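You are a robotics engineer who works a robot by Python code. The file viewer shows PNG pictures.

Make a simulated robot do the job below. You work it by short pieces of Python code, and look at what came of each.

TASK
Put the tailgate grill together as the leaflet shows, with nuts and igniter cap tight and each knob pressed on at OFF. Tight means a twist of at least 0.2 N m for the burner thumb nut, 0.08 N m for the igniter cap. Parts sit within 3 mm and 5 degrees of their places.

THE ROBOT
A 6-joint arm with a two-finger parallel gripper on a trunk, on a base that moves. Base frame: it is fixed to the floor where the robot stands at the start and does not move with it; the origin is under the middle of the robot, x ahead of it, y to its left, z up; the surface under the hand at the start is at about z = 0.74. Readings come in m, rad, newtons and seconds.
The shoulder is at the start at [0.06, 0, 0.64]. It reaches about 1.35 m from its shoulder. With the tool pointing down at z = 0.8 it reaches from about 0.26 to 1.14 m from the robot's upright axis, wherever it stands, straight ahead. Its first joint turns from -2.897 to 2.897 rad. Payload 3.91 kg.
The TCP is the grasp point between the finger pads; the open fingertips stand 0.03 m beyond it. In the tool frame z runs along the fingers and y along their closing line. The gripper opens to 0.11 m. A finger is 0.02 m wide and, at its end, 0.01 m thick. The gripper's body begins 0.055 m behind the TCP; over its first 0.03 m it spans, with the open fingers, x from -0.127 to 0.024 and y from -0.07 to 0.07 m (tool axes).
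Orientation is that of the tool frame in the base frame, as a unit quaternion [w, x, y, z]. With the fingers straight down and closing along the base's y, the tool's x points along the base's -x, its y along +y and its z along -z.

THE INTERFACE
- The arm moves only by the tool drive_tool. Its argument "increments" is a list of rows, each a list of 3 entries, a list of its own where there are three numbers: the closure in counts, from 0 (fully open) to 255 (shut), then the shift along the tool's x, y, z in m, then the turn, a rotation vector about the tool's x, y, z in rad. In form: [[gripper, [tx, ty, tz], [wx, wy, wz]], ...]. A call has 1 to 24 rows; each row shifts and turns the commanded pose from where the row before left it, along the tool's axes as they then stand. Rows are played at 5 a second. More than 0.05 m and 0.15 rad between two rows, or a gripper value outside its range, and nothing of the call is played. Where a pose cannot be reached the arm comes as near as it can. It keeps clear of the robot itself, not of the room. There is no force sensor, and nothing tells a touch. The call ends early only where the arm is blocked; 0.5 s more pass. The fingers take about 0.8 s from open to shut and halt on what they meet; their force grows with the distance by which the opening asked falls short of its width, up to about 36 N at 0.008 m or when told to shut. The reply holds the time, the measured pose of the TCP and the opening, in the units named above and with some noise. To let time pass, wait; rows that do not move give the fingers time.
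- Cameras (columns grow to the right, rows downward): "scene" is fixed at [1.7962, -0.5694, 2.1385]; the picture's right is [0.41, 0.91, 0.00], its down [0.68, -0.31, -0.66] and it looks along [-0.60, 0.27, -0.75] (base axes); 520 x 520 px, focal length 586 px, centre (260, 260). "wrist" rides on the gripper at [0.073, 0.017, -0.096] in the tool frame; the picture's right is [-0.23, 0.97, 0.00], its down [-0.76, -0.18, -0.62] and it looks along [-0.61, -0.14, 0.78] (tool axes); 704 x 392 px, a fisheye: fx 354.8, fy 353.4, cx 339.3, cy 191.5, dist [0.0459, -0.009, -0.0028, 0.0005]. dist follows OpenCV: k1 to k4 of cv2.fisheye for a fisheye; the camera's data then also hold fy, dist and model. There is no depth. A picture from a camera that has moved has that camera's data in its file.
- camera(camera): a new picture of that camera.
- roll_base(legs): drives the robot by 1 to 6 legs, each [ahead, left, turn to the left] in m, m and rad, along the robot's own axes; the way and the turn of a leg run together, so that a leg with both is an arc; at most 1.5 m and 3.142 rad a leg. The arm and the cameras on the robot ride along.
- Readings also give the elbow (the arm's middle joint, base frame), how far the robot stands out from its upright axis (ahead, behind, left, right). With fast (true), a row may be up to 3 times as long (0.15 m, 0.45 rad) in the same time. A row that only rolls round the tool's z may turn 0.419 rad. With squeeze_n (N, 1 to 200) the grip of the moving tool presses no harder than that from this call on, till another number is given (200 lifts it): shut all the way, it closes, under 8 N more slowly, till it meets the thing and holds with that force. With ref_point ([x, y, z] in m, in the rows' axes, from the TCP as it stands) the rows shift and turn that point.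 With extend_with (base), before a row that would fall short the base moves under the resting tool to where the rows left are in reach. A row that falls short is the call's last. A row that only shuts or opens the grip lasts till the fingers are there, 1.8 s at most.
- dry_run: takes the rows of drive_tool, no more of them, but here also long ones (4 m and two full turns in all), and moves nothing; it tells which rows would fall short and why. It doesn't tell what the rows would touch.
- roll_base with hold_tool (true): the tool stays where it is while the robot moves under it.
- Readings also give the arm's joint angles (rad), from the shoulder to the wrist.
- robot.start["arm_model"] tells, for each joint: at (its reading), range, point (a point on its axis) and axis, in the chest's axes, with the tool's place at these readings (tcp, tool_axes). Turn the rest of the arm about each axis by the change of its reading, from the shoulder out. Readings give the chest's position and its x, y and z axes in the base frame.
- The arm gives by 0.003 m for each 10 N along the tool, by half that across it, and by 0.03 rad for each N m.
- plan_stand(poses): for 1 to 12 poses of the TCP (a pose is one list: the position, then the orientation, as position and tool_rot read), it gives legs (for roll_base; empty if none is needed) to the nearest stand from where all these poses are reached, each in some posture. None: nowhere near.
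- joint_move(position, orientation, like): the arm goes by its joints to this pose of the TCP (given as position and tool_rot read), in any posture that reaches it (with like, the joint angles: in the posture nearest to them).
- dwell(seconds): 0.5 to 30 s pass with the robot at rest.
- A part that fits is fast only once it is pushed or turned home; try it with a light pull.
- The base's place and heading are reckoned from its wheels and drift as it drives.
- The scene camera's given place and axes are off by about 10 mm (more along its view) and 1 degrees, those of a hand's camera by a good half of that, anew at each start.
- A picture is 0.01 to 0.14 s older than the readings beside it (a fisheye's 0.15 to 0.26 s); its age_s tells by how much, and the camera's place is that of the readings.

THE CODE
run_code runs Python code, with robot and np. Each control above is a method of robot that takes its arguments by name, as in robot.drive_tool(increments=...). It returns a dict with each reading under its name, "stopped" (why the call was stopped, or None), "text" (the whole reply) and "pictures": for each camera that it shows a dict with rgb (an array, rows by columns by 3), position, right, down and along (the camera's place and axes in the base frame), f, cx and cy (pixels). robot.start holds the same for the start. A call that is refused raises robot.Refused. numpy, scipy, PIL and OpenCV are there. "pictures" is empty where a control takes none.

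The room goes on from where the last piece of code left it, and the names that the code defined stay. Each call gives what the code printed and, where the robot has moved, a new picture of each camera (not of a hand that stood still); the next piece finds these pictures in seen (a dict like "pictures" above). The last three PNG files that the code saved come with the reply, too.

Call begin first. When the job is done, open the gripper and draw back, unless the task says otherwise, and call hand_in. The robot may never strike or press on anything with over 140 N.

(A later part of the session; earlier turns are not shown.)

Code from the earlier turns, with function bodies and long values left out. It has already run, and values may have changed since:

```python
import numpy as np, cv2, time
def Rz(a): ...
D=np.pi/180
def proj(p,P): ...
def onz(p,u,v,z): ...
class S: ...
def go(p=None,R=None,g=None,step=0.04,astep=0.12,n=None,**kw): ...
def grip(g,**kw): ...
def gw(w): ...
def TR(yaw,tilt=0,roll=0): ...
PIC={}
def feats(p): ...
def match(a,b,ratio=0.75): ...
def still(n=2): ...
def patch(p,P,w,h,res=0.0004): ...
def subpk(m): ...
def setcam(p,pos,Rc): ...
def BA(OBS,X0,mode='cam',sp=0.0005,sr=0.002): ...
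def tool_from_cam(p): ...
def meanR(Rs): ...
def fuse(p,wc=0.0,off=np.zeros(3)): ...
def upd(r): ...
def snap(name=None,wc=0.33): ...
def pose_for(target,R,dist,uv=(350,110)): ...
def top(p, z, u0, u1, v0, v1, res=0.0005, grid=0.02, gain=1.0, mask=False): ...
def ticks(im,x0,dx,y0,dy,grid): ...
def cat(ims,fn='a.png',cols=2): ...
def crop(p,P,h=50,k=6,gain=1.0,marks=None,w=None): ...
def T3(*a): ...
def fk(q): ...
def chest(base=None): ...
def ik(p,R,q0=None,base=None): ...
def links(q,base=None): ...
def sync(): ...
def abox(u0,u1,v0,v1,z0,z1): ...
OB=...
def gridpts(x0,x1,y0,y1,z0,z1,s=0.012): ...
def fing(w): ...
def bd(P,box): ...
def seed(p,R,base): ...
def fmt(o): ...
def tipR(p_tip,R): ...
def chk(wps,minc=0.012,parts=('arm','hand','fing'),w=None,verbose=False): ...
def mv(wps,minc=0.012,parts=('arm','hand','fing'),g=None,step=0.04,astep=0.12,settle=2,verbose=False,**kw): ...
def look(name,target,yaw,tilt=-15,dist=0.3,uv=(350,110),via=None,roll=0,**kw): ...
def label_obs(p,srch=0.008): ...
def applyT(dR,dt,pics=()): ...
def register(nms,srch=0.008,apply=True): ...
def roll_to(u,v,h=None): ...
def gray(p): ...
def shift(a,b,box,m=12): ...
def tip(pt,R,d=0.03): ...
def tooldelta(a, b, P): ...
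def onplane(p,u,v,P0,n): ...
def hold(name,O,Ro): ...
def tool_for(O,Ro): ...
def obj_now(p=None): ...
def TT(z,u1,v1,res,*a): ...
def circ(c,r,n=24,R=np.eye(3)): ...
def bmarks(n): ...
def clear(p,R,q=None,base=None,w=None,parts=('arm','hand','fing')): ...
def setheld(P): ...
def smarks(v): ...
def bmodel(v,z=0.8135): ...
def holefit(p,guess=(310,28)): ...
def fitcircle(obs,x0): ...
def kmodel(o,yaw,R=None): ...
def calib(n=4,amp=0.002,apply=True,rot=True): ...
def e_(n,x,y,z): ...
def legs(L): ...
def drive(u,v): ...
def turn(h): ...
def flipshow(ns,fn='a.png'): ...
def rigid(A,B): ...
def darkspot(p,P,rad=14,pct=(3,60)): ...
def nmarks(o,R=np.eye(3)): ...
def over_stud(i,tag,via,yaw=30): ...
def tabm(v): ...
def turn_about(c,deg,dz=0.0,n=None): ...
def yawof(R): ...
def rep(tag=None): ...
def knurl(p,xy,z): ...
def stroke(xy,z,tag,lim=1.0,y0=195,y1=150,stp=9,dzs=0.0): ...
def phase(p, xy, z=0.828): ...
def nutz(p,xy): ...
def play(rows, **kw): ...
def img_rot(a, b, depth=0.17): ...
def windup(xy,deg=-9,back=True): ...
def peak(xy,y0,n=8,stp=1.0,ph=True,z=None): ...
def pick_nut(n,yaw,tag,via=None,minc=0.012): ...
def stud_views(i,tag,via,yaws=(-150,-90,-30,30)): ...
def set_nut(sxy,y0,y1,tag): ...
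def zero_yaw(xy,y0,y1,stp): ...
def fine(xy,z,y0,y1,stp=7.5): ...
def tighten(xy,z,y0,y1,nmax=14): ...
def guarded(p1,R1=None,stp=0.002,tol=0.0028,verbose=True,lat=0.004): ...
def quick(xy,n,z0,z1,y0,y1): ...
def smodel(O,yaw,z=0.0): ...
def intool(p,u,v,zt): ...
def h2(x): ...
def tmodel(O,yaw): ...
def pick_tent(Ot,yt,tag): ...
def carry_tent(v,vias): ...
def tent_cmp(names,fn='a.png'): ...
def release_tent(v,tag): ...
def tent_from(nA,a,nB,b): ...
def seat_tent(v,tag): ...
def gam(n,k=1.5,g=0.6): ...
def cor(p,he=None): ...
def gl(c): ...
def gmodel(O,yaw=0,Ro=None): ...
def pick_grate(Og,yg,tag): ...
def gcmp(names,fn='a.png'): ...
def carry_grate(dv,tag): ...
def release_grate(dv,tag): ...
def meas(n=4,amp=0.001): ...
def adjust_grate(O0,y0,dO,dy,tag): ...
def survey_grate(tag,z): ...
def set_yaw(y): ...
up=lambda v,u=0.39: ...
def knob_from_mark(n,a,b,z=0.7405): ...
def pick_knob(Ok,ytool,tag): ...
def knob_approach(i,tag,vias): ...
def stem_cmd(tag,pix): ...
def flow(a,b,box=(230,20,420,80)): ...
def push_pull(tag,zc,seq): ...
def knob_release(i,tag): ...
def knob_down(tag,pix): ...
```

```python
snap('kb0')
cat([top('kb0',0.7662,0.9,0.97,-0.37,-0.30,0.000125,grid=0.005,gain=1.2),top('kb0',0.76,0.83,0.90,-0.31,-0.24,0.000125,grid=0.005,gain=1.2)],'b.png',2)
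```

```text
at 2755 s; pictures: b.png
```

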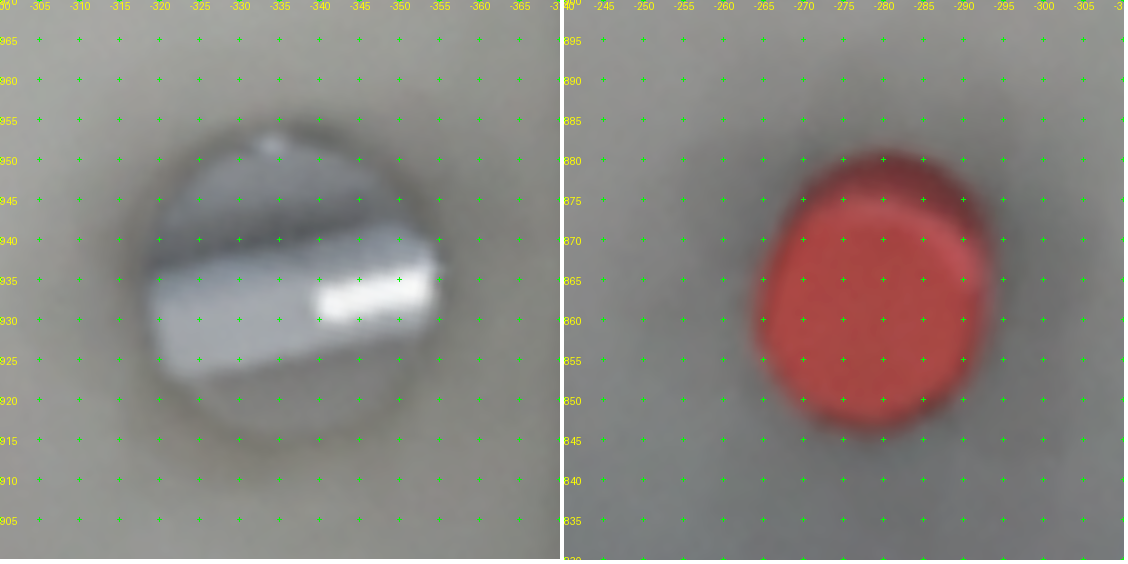

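```python
Ok=np.array([0.9315,-0.3368,0.7405]); yk=-81.0
chk([([Ok[0],Ok[1],1.0],TR(yk+180)),([Ok[0],Ok[1],0.7775],TR(yk+180))],0.0,('arm','hand'),None,True)
mv([([Ok[0],Ok[1],1.0],TR(yk+180)),([Ok[0],Ok[1],0.82],TR(yk+180))],g=gw(0.035),verbose=True); calib(4); p=snap('kb1')
cat([crop(p,Ok+[0,0,0.015],55,7,1.2,marks=kmodel(Ok,yk))],'b.png',1)
```

```text
clear: arm 80(wallB) hand 53(wallB)
clear: arm 91(wallB) hand 53(wallB) fing 28(scrap)
calib mm [-0.06  1.18 -0.66] deg [0.31 0.06 0.15]
at 2764 s; pictures: scene, wrist, b.png
```

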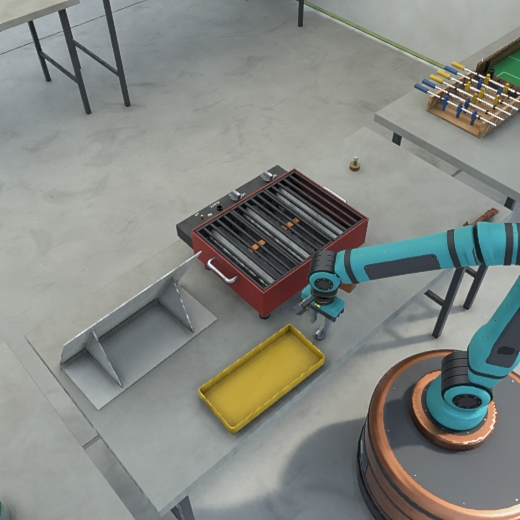

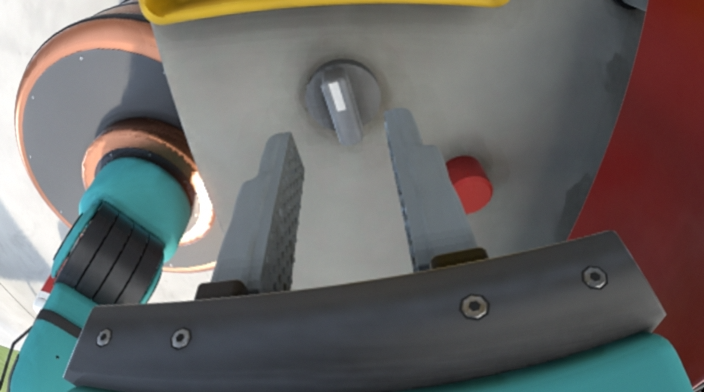

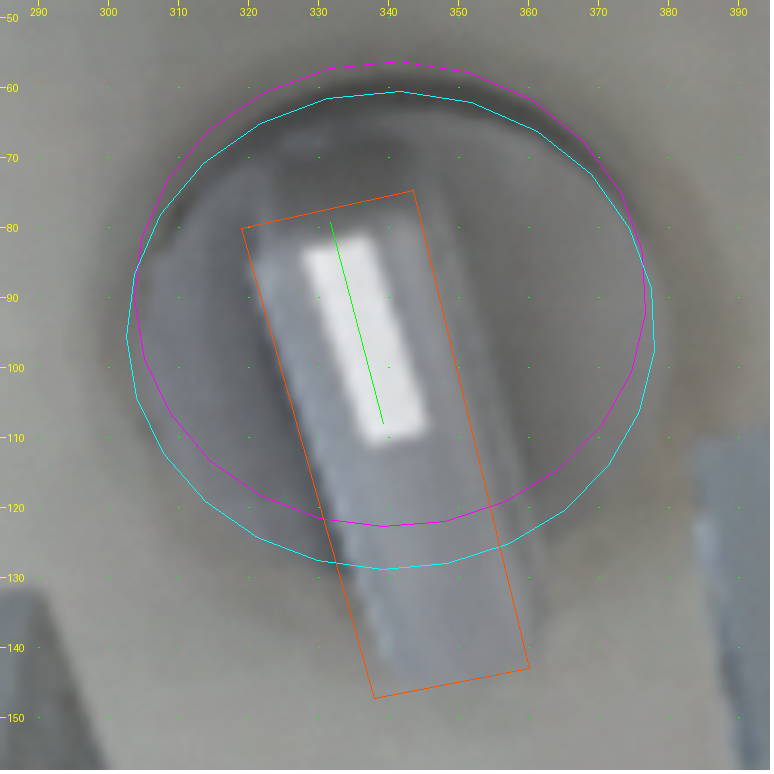

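```python
Ok,yk2=knob_from_mark('kb1',(332.4,81.8),(341.3,110.0))
pick_knob(Ok,yk2+180,'kb')
print(flow('kal','kbl',(318,112,350,168)))
```

```text
[ 0.9306 -0.3358  0.7405] -78.4709817273105 0.014434247481653787
calib mm [-0.12 -0.76 -0.06] deg [ 0.18  0.   -0.08]
cmd 930.6 -335.8 781.2 | err -0.3 -0.7 -0.1 | rot 0.18 0.02 -0.06 | w 35.4
cmd 930.6 -335.8 777.5 | err 0.5 0.2 0.2 | rot 0.15 0.02 -0.11 | w 35.4
0.0114
0.0114
[0.16 1.4 ]
at 2775 s; pictures: scene, wrist, a.png
```

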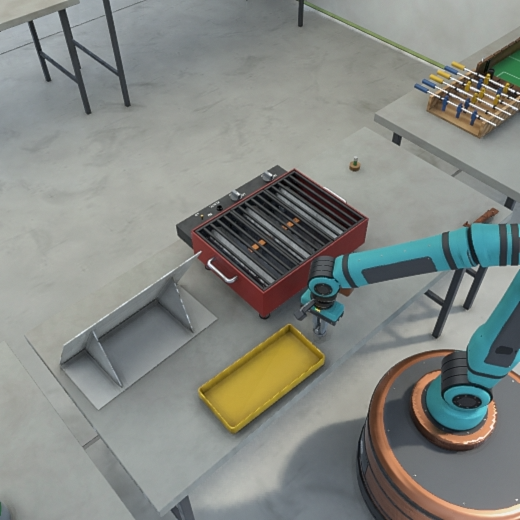

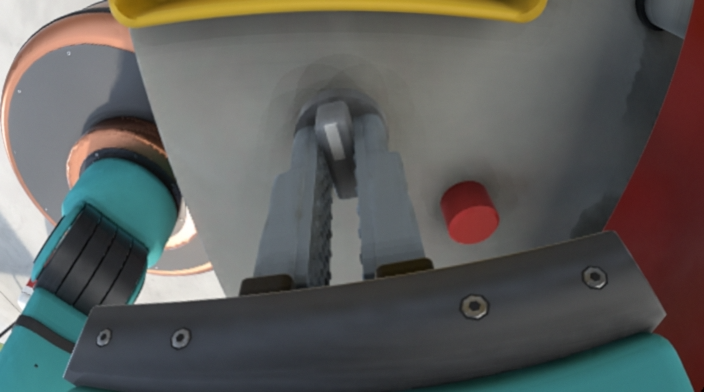

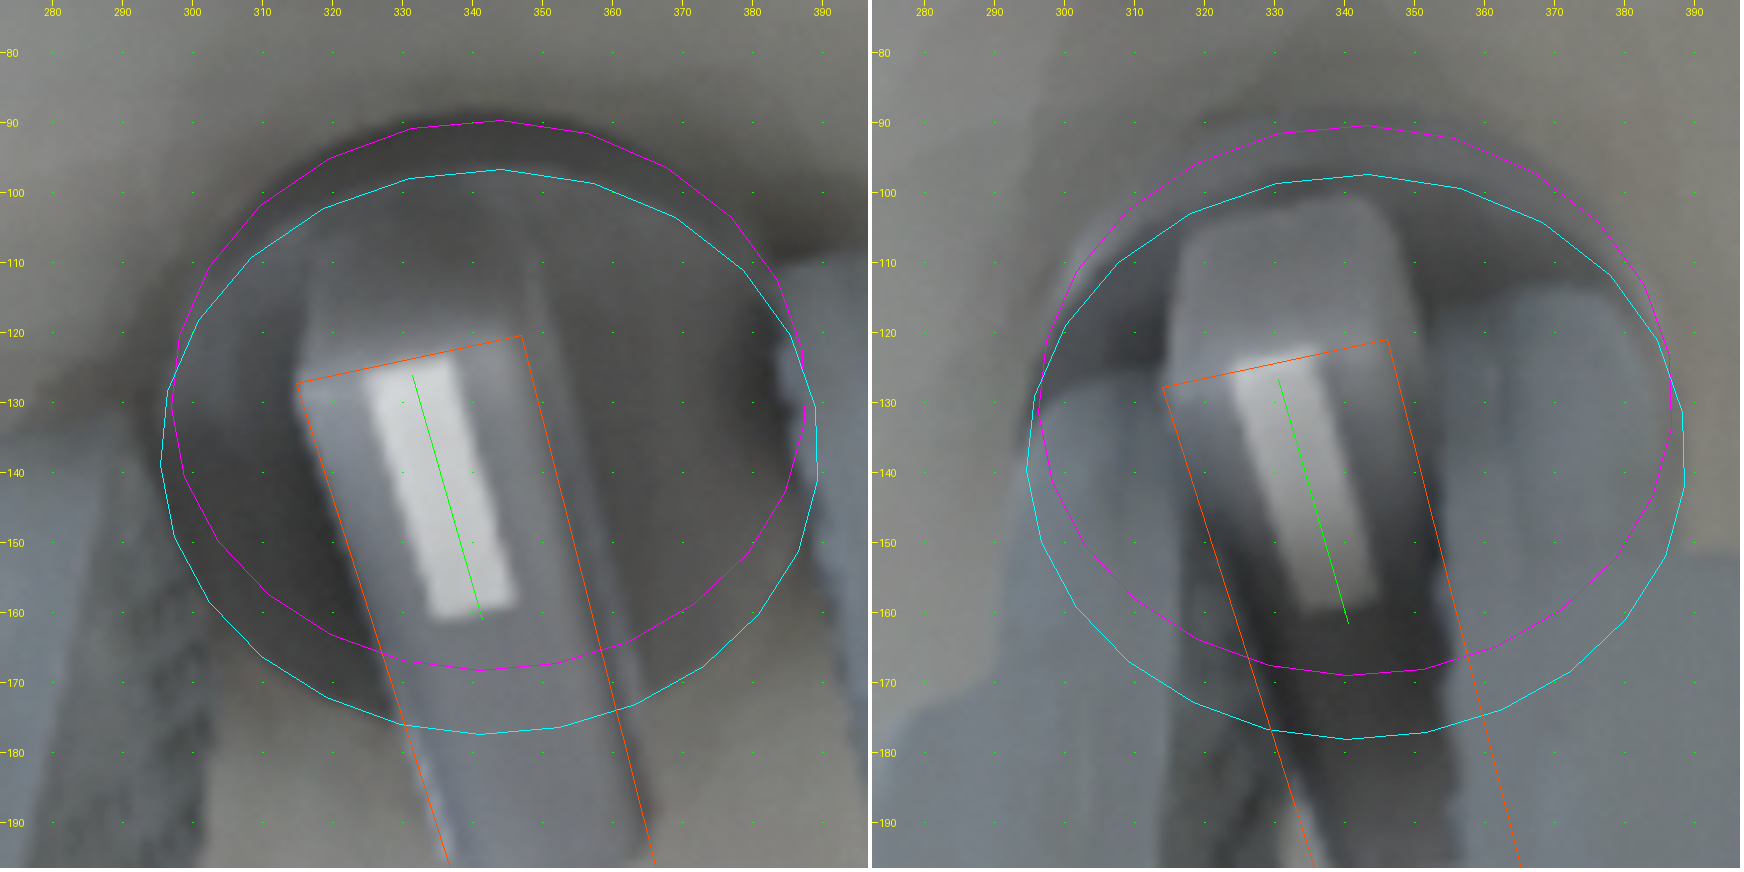

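```python
S.ho=np.array([0.0008,-0.0003,0.0371])
knob_approach(2,'kb',[([S.cp[0],S.cp[1],1.0],S.cR),([0.75,-0.33,1.0],TR(150)),([0.45,-0.35,0.99],TR(180))])
```

```text
clear: arm 73(table) hand 51(wallB) fing 21(stem2) held 9(stem2)
calib mm [-0.67 -0.33  0.64] deg [-0.27 -0.    0.04]
at 2788 s; pictures: scene, wrist, a.png
```

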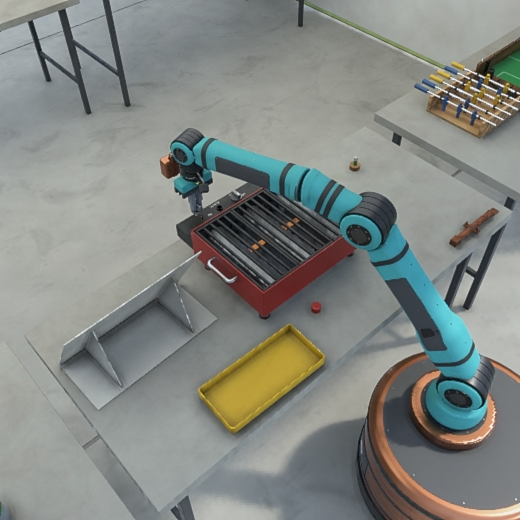

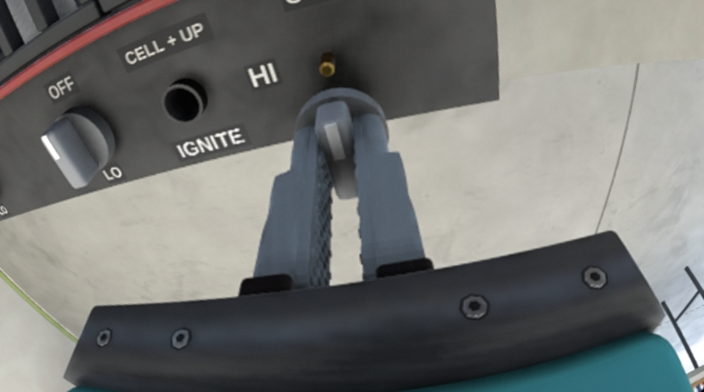

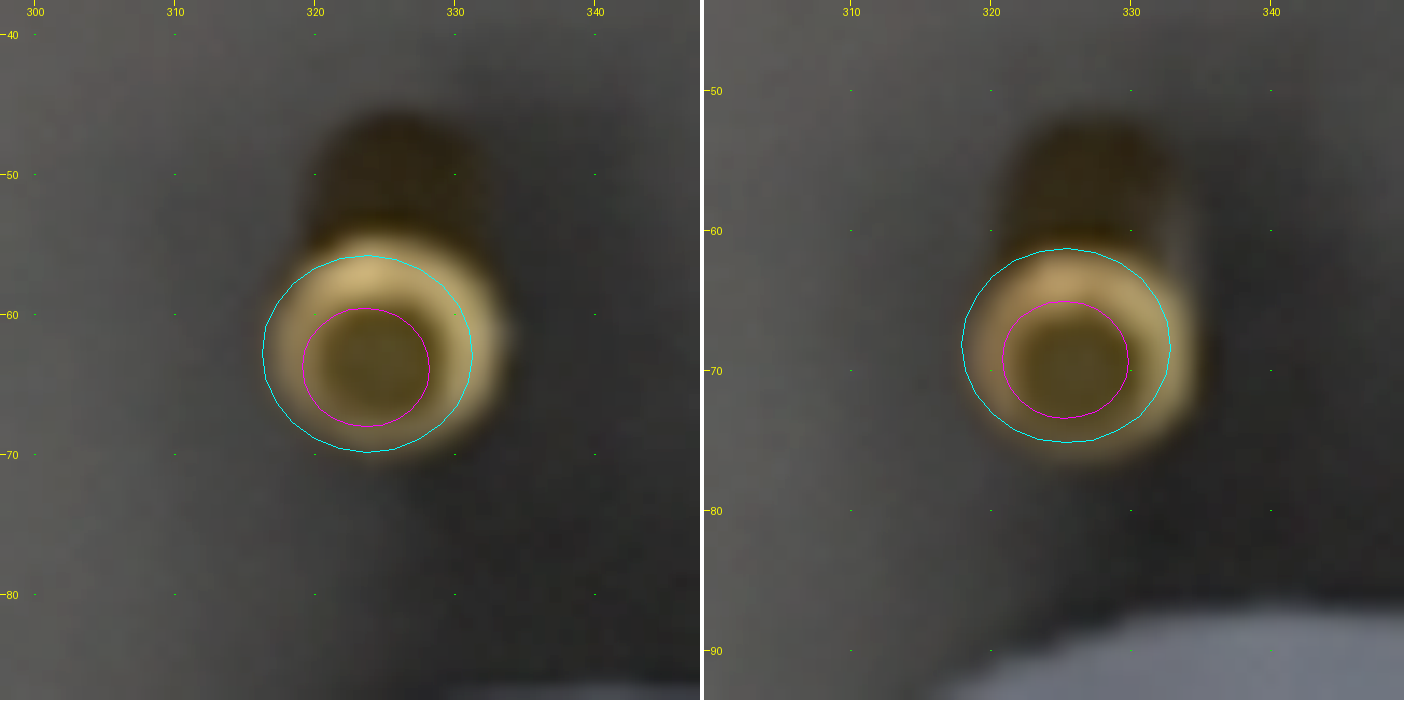

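```python
knob_down('kb',[(324.8,63.2),(326.3,70.1)])
if obj_now('kbj')[0][2]<0.869:
    push_pull('kb',0.9043,[-5,-8,-3,0,1.5,2.5,0,-5,0])
```

```text
[[ 433.16 -360.18  879.74]
 [ 432.22 -360.07  879.89]]
cmd 431.9 -360.4 919.7 | err 0.0 0.5 -0.3 | rot -0.29 0.03 -0.02 | w 11.4
cmd 431.9 -360.4 918.3 | err 0.2 0.3 1.0 | rot -0.29 0.05 -0.03 | w 11.4
cmd 431.9 -360.4 916.9 | err -0.1 -0.1 0.1 | rot -0.31 -0.01 -0.01 | w 11.4
cmd 431.9 -360.4 915.5 | err 0.5 0.3 -0.3 | rot -0.30 0.01 0.01 | w 11.4
cmd 431.9 -360.4 914.1 | err 0.8 -0.6 -0.1 | rot -0.24 0.02 -0.01 | w 11.4
cmd 431.9 -360.4 912.7 | err 0.3 0.3 -1.0 | rot -0.29 0.01 0.01 | w 11.4
cmd 431.9 -360.4 911.3 | err 0.3 0.3 0.4 | rot -0.32 0.05 -0.01 | w 11.4
cmd 431.9 -360.4 909.9 | err 0.1 0.2 0.6 | rot -0.26 0.06 -0.02 | w 11.4
cmd 431.9 -360.4 908.5 | err 0.5 0.8 0.6 | rot -0.30 -0.04 -0.01 | w 11.4
cmd 431.9 -360.4 907.1 | err 0.2 0.1 0.4 | rot -0.29 -0.02 0.04 | w 11.4
cmd 431.9 -360.4 905.7 | err -0.4 -0.1 0.4 | rot -0.29 -0.09 0.03 | w 11.4
cmd 431.9 -360.4 904.3 | err 0.3 0.1 0.1 | rot 0.08 0.19 -0.09 | w 11.4
cmd 431.9 -360.4 902.9 | err 0.3 0.2 1.5 | rot 0.08 0.19 -0.09 | w 11.4
cmd 431.9 -360.4 901.5 | err 0.3 0.1 2.9 | rot 0.07 0.19 -0.09 | w 11.4
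cmd 431.9 -360.4 900.1 | err 0.3 0.1 4.3 | rot 0.07 0.20 -0.09 | w 11.4
True [ 0.4329 -0.3599  0.8674]
cmd -5.0 meas +0.2 label [0.   0.01] mark [-0.02 -0.01]
cmd -8.0 meas +0.2 label [-0.    0.05] mark [0.02 0.02]
cmd -3.0 meas +0.2 label [ 0.03 -0.04] mark [-0.01 -0.01]
cmd +0.0 meas +0.2 label [ 0.02 -0.05] mark [ 0.01 -0.01]
cmd +1.5 meas +0.2 label [ 0.   -0.04] mark [ 0.02 -0.07]
cmd +2.5 meas +0.2 label [ 0.03 -0.03] mark [ 0.02 -0.08]
cmd +0.0 meas +0.2 label [ 0.03 -0.05] mark [ 0.02 -0.07]
cmd -5.0 meas +0.2 label [ 0.04 -0.  ] mark [-0.02 -0.04]
cmd +0.0 meas +0.2 label [ 0.05 -0.05] mark [-0.01 -0.07]
at 2813 s; pictures: scene, wrist, a.png
```

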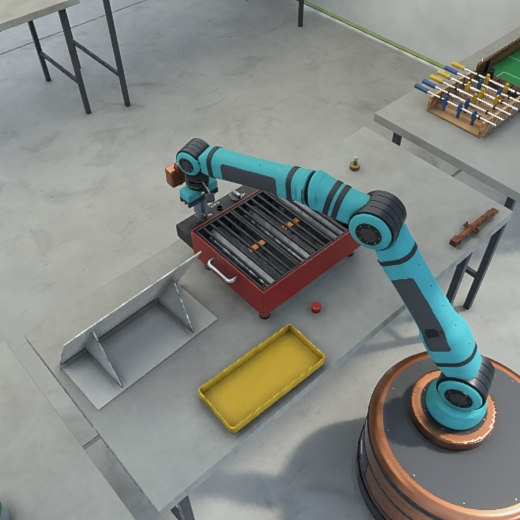

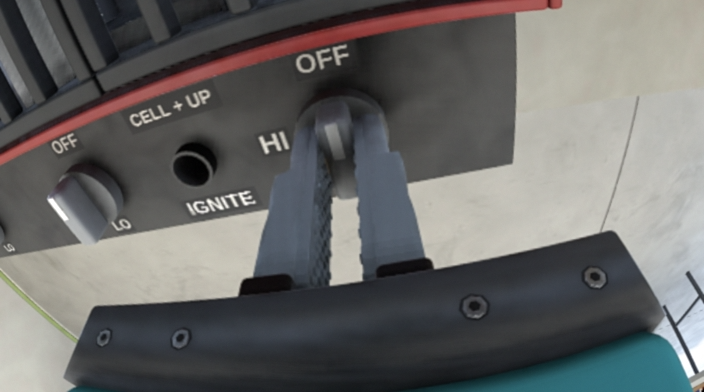

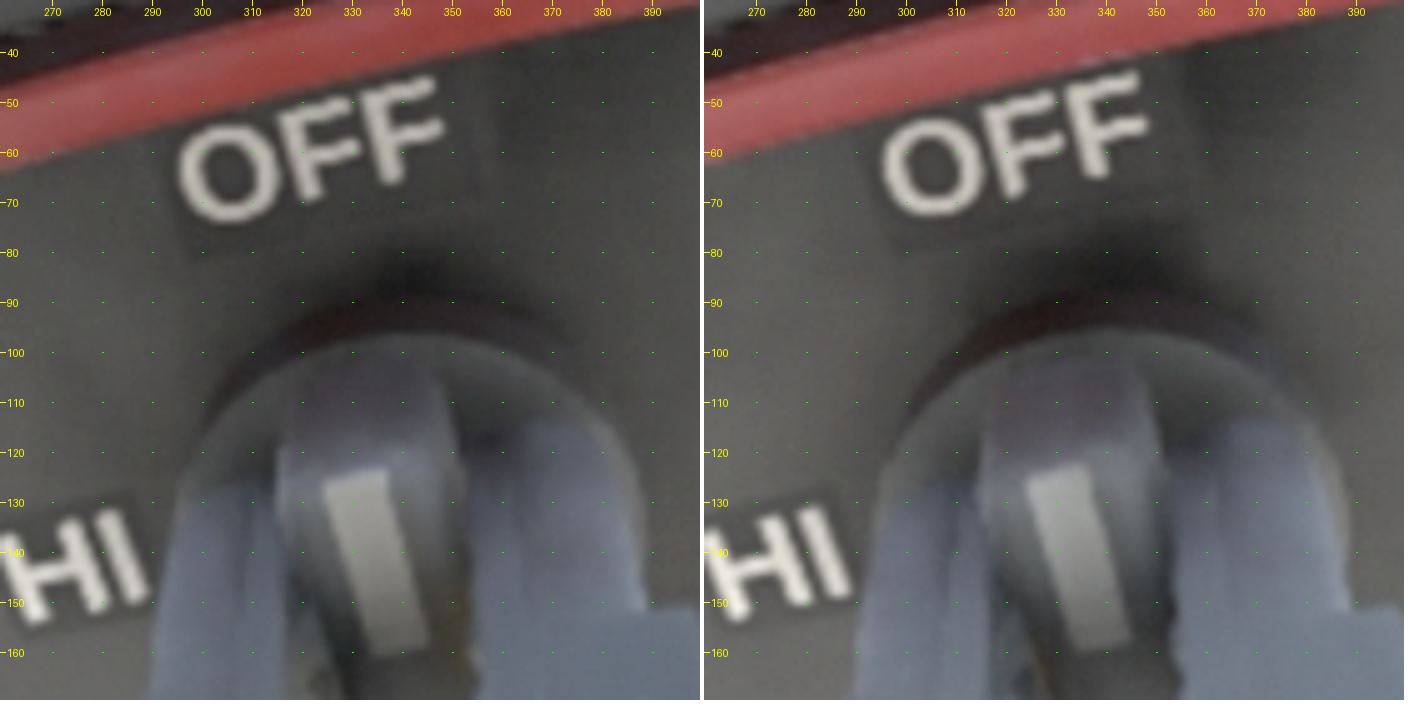

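```python
im=knob_release(2,'kb')
look('ig3',[0.4336,-0.2903,0.872],180,-14,0.17,(325,40),via=[(S.cp+[0,0,0.03],S.cR)],verbose=True)
print(PIC['ig3']['position']-[0.4336,-0.2903,0.872])
cat([im,crop('ig3',[0.4336,-0.2903,0.872],30,10,2.2)],'a.png',2)
mv([([0.42,-0.25,1.0],TR(180,-5)),([0.5,0.28,0.98],TR(160,-5))],g=0,verbose=True)
look('b0',[0.495,0.305,0.79],160,-8,0.17,(335,60),verbose=True)
look('b1',[0.495,0.305,0.78],160,25,0.19,(345,120),verbose=True,via=[(S.cp+[0.03,0,0.02],S.cR)])
cat([crop('b0',[0.495,0.305,0.785],55,7,1.2),crop('b1',[0.495,0.305,0.772],55,7,1.2)],'b.png',2)
```

```text
clear: arm 46(table) hand 101(knob1) fing 25(knob2)
[-0.0002 -0.0148  0.1695]
clear: arm 56(table) hand 115(knob1) fing 30(knob1)
clear: arm 76(table) hand 106(batt) fing 35(batt)
clear: arm 83(table) hand 97(batt) fing 33(batt)
at 2827 s; pictures: scene, wrist, a.png, b.png
```

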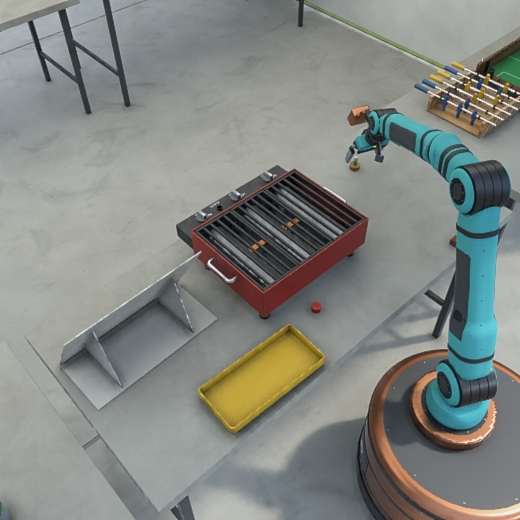

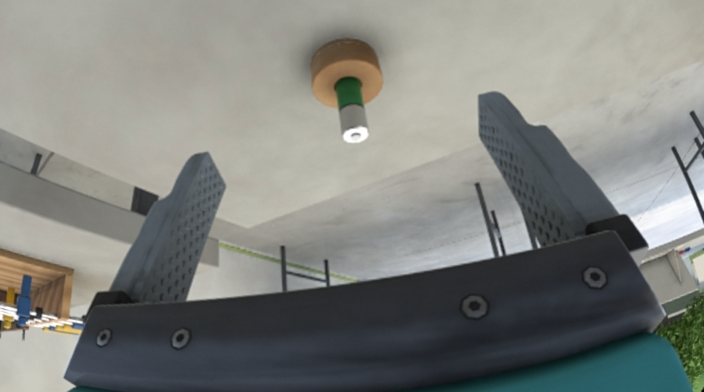

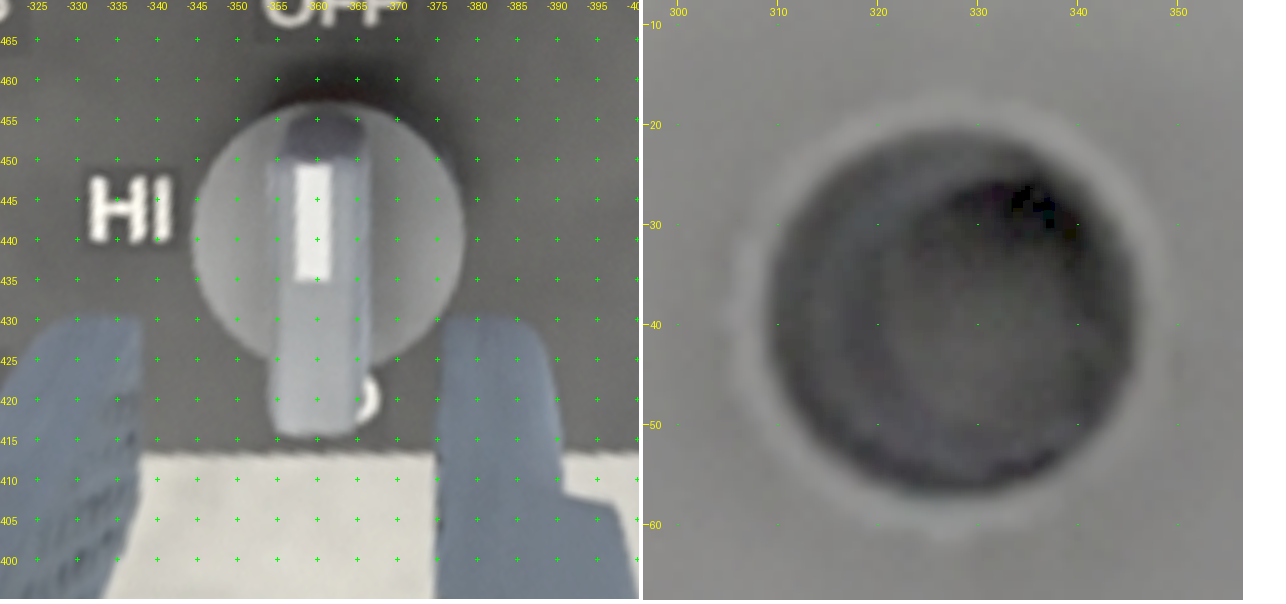

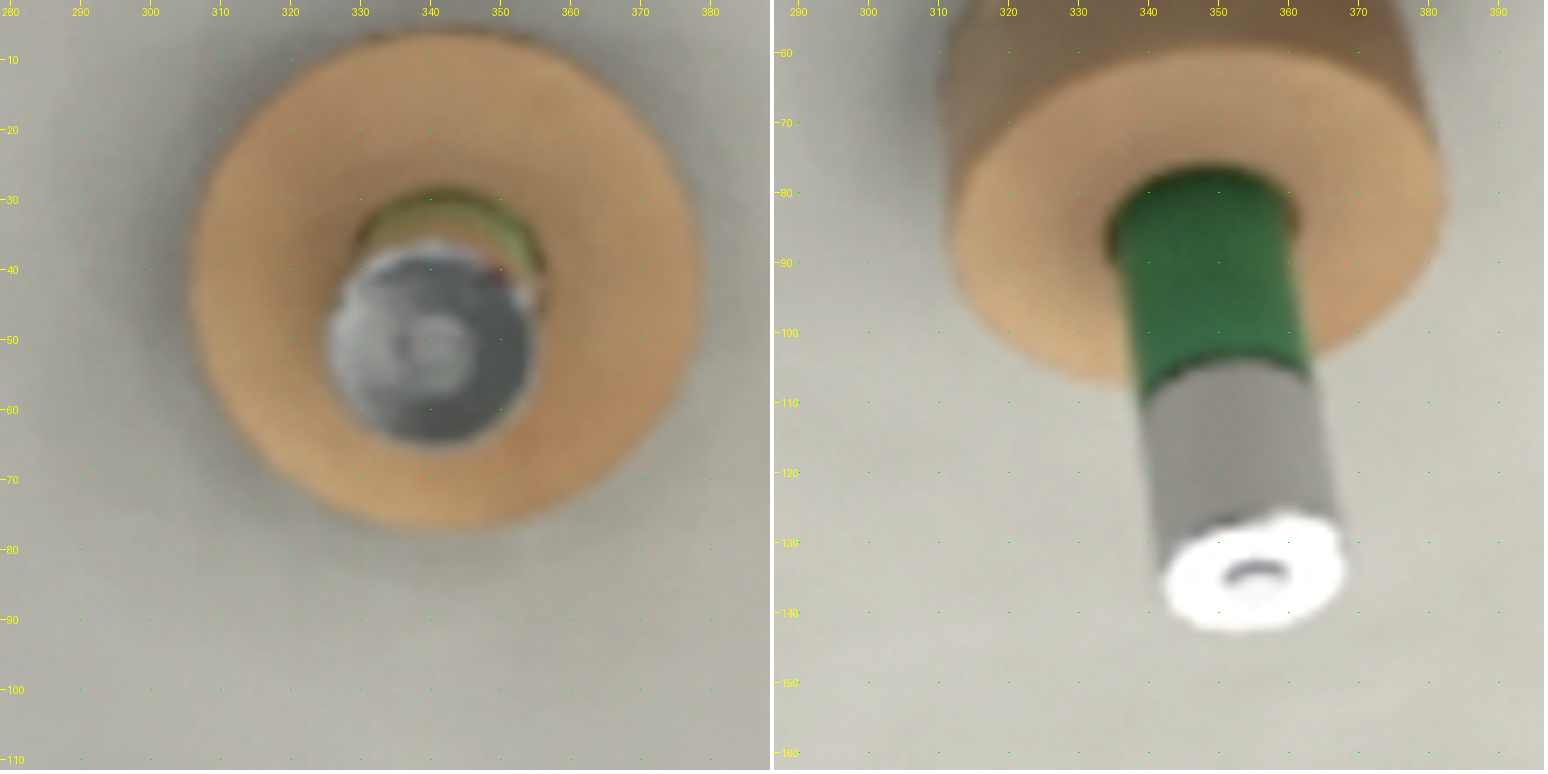

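```python
BT=T3('b0',340.2,51.0,'b1',355.2,134.3); BH=T3('b0',342.3,41.8,'b1',347.4,84.8)
a=onz(PIC['b0'],325.3,51,BT[2]); b=onz(PIC['b0'],355.2,51,BT[2]); print('dia',np.linalg.norm(a-b))
a=onz(PIC['b0'],305.5,42,BH[2]); b=onz(PIC['b0'],379,41.5,BH[2]); print('holder',np.linalg.norm(a-b))
print(onz(PIC['ig3'],327.3,38.8,0.872))
# socket bottom
for zb in (0.835,0.83,0.825,0.82):
    c=np.array([0.4336,-0.2903,zb]); print(zb,proj(PIC['ig3'],c), proj(PIC['ig0'],c-[0.0078,0,0]), proj(PIC['ig3'],c+[0,0.0078,0]))
```

```text
[496.7 299.7 793. ] [1.1, 1.0]
[496.5 299.7 758.4] [0.8, 0.7]
dia 0.013455856477375887
holder 0.03985574831123598
[ 0.4336 -0.2903  0.872 ]
0.835 [332.9011  37.696 ] [334.0423  43.1592] [319.4579  40.8632]
0.83 [333.5104  37.5657] [334.1791  40.5048] [320.3779  40.6522]
0.825 [334.0917  37.4415] [334.3094  37.9868] [321.256   40.4515]
0.82 [334.647   37.3232] [334.4334  35.5953] [322.095   40.2602]
at 2827 s; pictures: none, as the robot has not moved
```

```python
OB['batt']=abox(0.476,0.517,0.279,0.32,0.74,0.759)
Ob=np.array([0.4966,0.2997,0.793])
def bmodel(O,R=np.eye(3)):
    return [circ(O,0.007,R=R),circ(O+R@[0,0,-0.0495],0.007,R=R),circ(O+R@[0,0,0.001],0.0027,R=R)]
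mv([([0.52,0.29,0.9],TR(170,10)),([Ob[0],Ob[1],0.89],TR(180))],g=gw(0.032),verbose=True)
mv([([Ob[0],Ob[1],0.835],TR(180))],verbose=True); calib(4); p=snap('b2')
cat([crop(p,Ob-[0,0,0.015],50,8,1.2,marks=bmodel(Ob)+[circ([0.4965,0.2997,0.7584],0.02)])],'a.png',1)
```

```text
clear: arm 104(table) hand 155(batt) fing 80(batt)
clear: arm 101(table) hand 131(batt) fing 46(batt)
calib mm [-0.12 -0.07 -0.74] deg [ 0.03 -0.04 -0.18]
at 2834 s; pictures: scene, wrist, a.png
```

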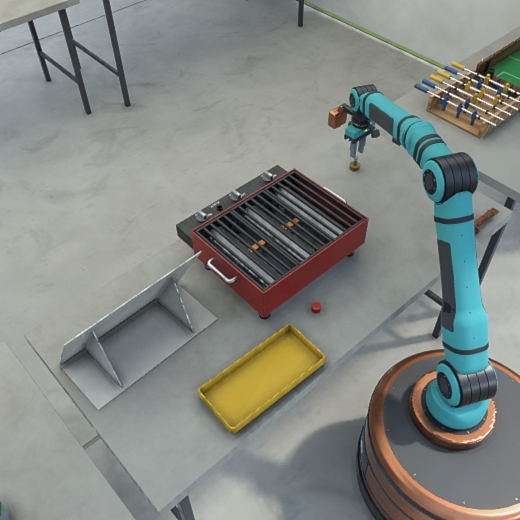

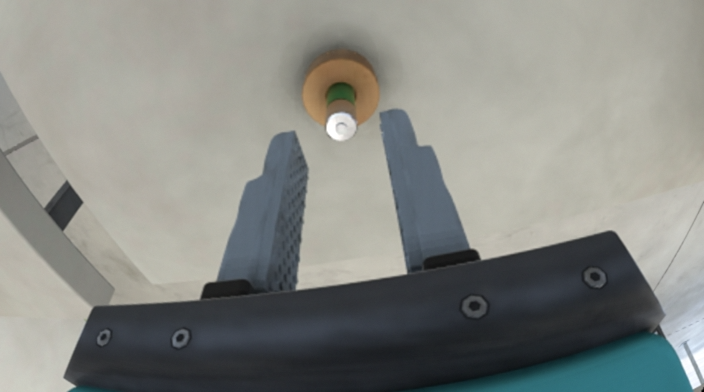

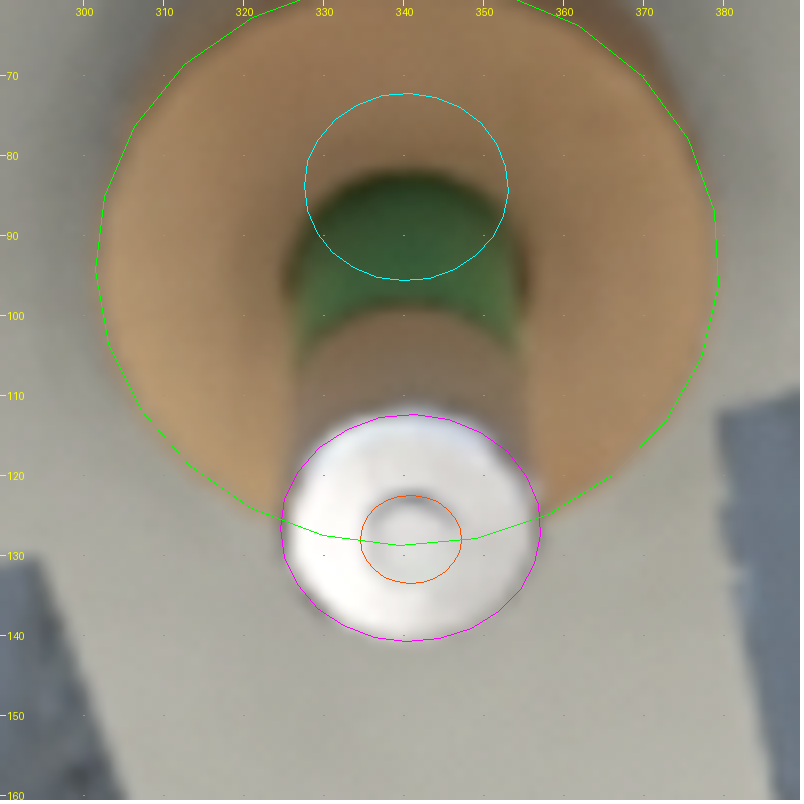

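```python
hit=guarded([Ob[0],Ob[1]+0.0001,0.8145],stp=0.005,tol=0.002); assert not hit
snap('b3'); grip(255,squeeze_n=18); still(4); print(S.w); snap('b4')
go(S.cp+[0,0,0.008],step=0.002); still(1); snap('b5')
go(S.cp+[0,0,0.022],step=0.004); still(2); snap('b6'); print(S.w)
S.ho=np.array([0,0,0.0215]); S.hR=TR(180).T.copy()
setheld(np.concatenate([circ([0,0,z],0.007) for z in (0,-0.025,-0.05)]))
ims=[]
for n in ['b3','b4','b5','b6']:
    O,Ro=obj_now(n); ims.append(crop(n,(340,110),60,5,1.2,marks=bmodel(O,Ro)+[circ([0.4965,0.2997,0.7584],0.02)],w=48))
cat(ims,'a.png',4)
```

```text
cmd 496.6 299.8 830.9 | err 0.6 0.4 -0.5 | rot 0.01 0.01 -0.21 | w 31.9
cmd 496.6 299.8 826.8 | err -0.5 1.0 -0.2 | rot 0.02 -0.04 -0.25 | w 31.9
cmd 496.6 299.8 822.7 | err -1.0 1.2 -0.6 | rot 0.00 -0.03 -0.16 | w 31.9
cmd 496.6 299.8 818.6 | err -0.4 0.7 0.8 | rot -0.04 -0.01 -0.17 | w 31.9
cmd 496.6 299.8 814.5 | err -0.0 0.1 -0.6 | rot 0.00 -0.01 -0.20 | w 31.9
0.0127
0.0127
at 2844 s; pictures: scene, wrist, a.png
```

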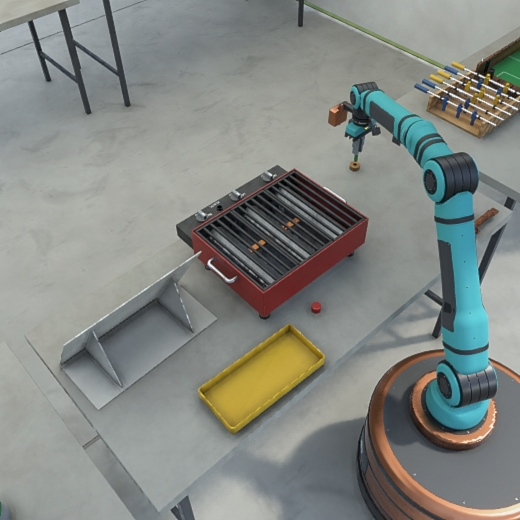

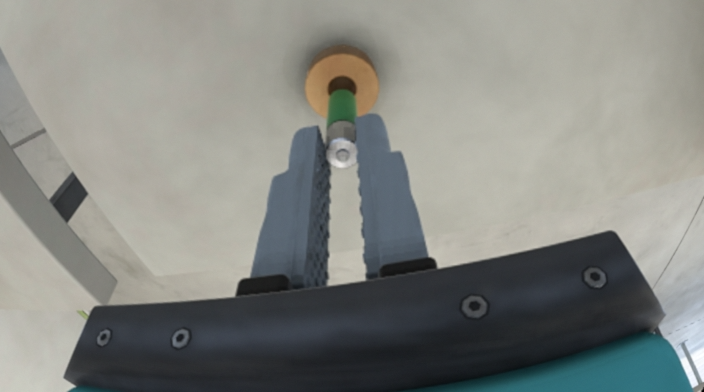

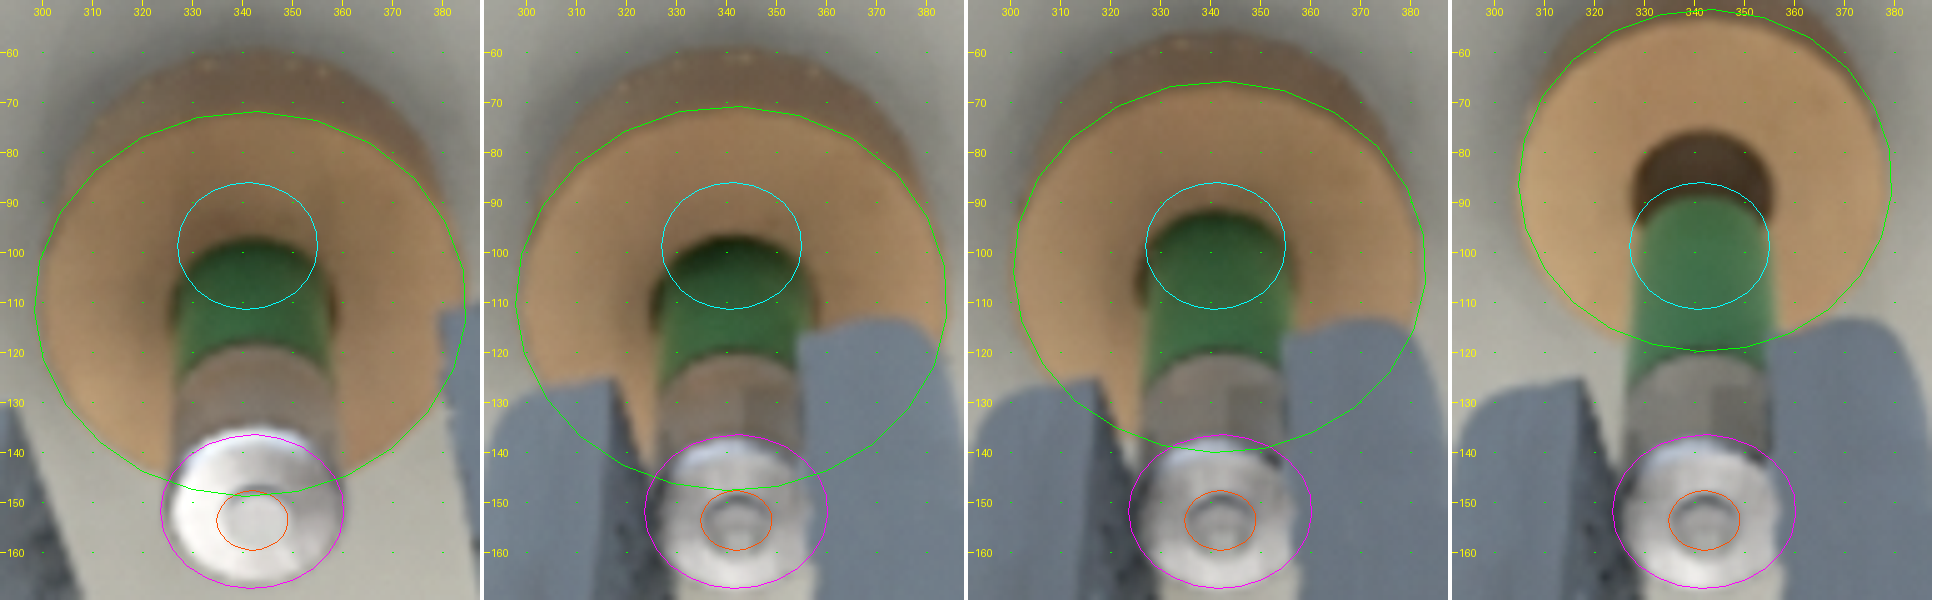

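```python
S.ho=np.array([-0.0004,0.0,0.0215])
IGC=np.array([0.4334,-0.2902,0.872])
tp,Rt=tool_for([IGC[0],IGC[1],0.928],np.eye(3))
mv([([S.cp[0],S.cp[1],1.0],S.cR),([0.44,-0.1,1.0],Rt),([tp[0],tp[1],1.0],Rt),(tp,Rt)],verbose=True,minc=0.004,step=0.03)
calib(4); snap('b7'); go(S.cp-[0.012,0,0]); still(2); snap('b8')
ims=[]
for n in ['b7','b8']:
    O,Ro=obj_now(n); ims.append(crop(n,(338,100),55,8,1.8,marks=bmodel(O,Ro)+[circ(IGC,0.0088)],w=45))
cat(ims,'a.png',2)
```

```text
clear: arm 94(table) hand 106(wallF) fing 39(wallF) held 5(ign)
calib mm [1.78 0.18 0.37] deg [0.14 0.11 0.09]
at 2858 s; pictures: scene, wrist, a.png
```

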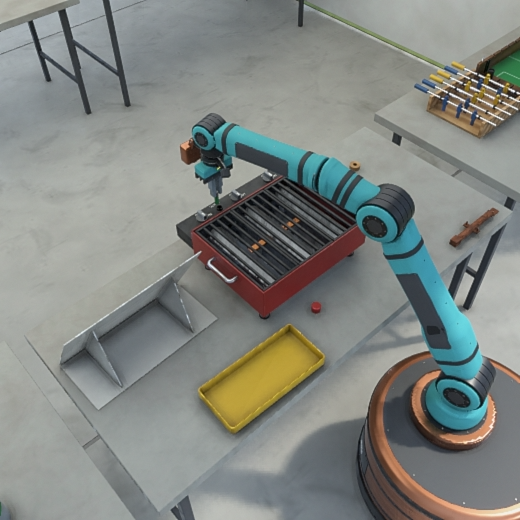

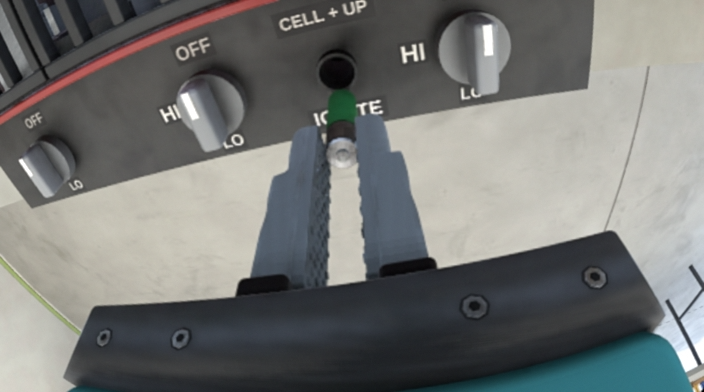

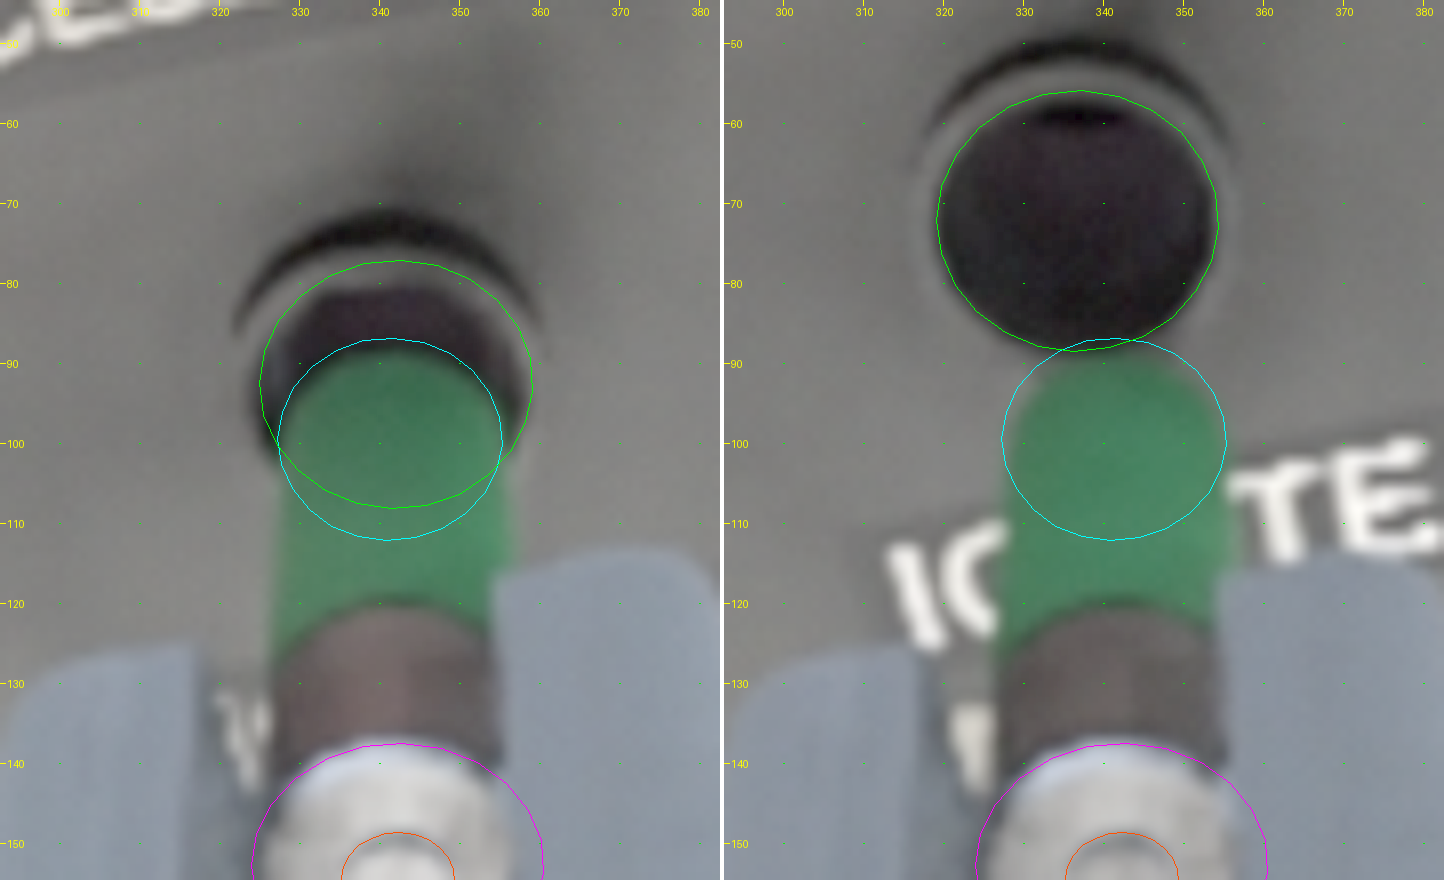

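```python
out=[]
for n,(a,b) in [('b7',(340.8,95.2)),('b8',(336.5,73.2))]:
    p=PIC[n]; out.append(onz(p,a,b,0.872)-p['fp']+p['cp'])
print(np.round(np.array(out)*1000,2)); Ps=np.mean(out,0)
S.ho=np.array([-0.0006,0.0,0.0215])
tp,Rt=tool_for([Ps[0],Ps[1],0.925],np.eye(3))
go([tp[0],tp[1],S.cp[2]],Rt,step=0.006); go(tp); still(1)
hit=guarded(tp-[0,0,0.016],stp=0.002,tol=0.002); snap('b9')
if not hit: hit=guarded(S.cp-[0,0,0.018],stp=0.003,tol=0.002)
snap('b10'); print(hit,obj_now('b10')[0])
ims=[]
for n in ['b9','b10']:
    O,Ro=obj_now(n); ims.append(crop(n,(338,120),55,8,1.8,marks=bmodel(O,Ro)+[circ(IGC,0.0088)],w=45))
cat(ims,'a.png',2)
```

```text
[[ 432.67 -289.72  871.42]
 [ 433.05 -290.3   871.44]]
cmd 433.5 -290.0 944.7 | err -0.5 0.7 -0.7 | rot 0.15 0.16 0.07 | w 12.7
cmd 433.5 -290.0 942.9 | err -1.5 -0.1 -0.2 | rot 0.12 0.13 0.08 | w 12.7
cmd 433.5 -290.0 941.2 | err -0.5 -0.4 -0.5 | rot 0.18 0.17 0.10 | w 12.7
cmd 433.5 -290.0 939.4 | err 0.2 -0.3 0.3 | rot 0.14 0.06 0.13 | w 12.7
cmd 433.5 -290.0 937.6 | err -0.4 -0.6 -0.2 | rot 0.21 0.01 0.09 | w 12.7
cmd 433.5 -290.0 935.8 | err -0.6 0.8 -0.6 | rot 0.17 0.12 0.07 | w 12.7
cmd 433.5 -290.0 934.0 | err 0.2 0.1 -0.3 | rot 0.13 -0.05 0.12 | w 12.7
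cmd 433.5 -290.0 932.3 | err 0.1 -0.7 -0.5 | rot 0.12 0.04 0.16 | w 12.7
cmd 433.5 -290.0 930.5 | err 0.2 0.1 0.2 | rot 0.14 0.08 0.22 | w 12.7
cmd 433.5 -290.0 927.5 | err -0.2 -0.1 -1.0 | rot 0.15 0.03 0.19 | w 12.7
cmd 433.5 -290.0 924.5 | err 0.0 0.2 -0.8 | rot 0.17 0.04 0.20 | w 12.7
cmd 433.5 -290.0 921.5 | err -1.0 0.1 0.0 | rot 0.15 0.03 0.15 | w 12.7
cmd 433.5 -290.0 918.5 | err -0.4 -0.5 -0.7 | rot 0.13 0.12 0.17 | w 12.7
cmd 433.5 -290.0 915.5 | err -0.7 -0.8 -1.1 | rot 0.13 0.10 0.26 | w 12.7
cmd 433.5 -290.0 912.5 | err -0.2 0.1 -0.1 | rot 0.16 0.01 0.18 | w 12.7
False [ 0.4327 -0.2899  0.8909]
at 2872 s; pictures: scene, wrist, a.png
```

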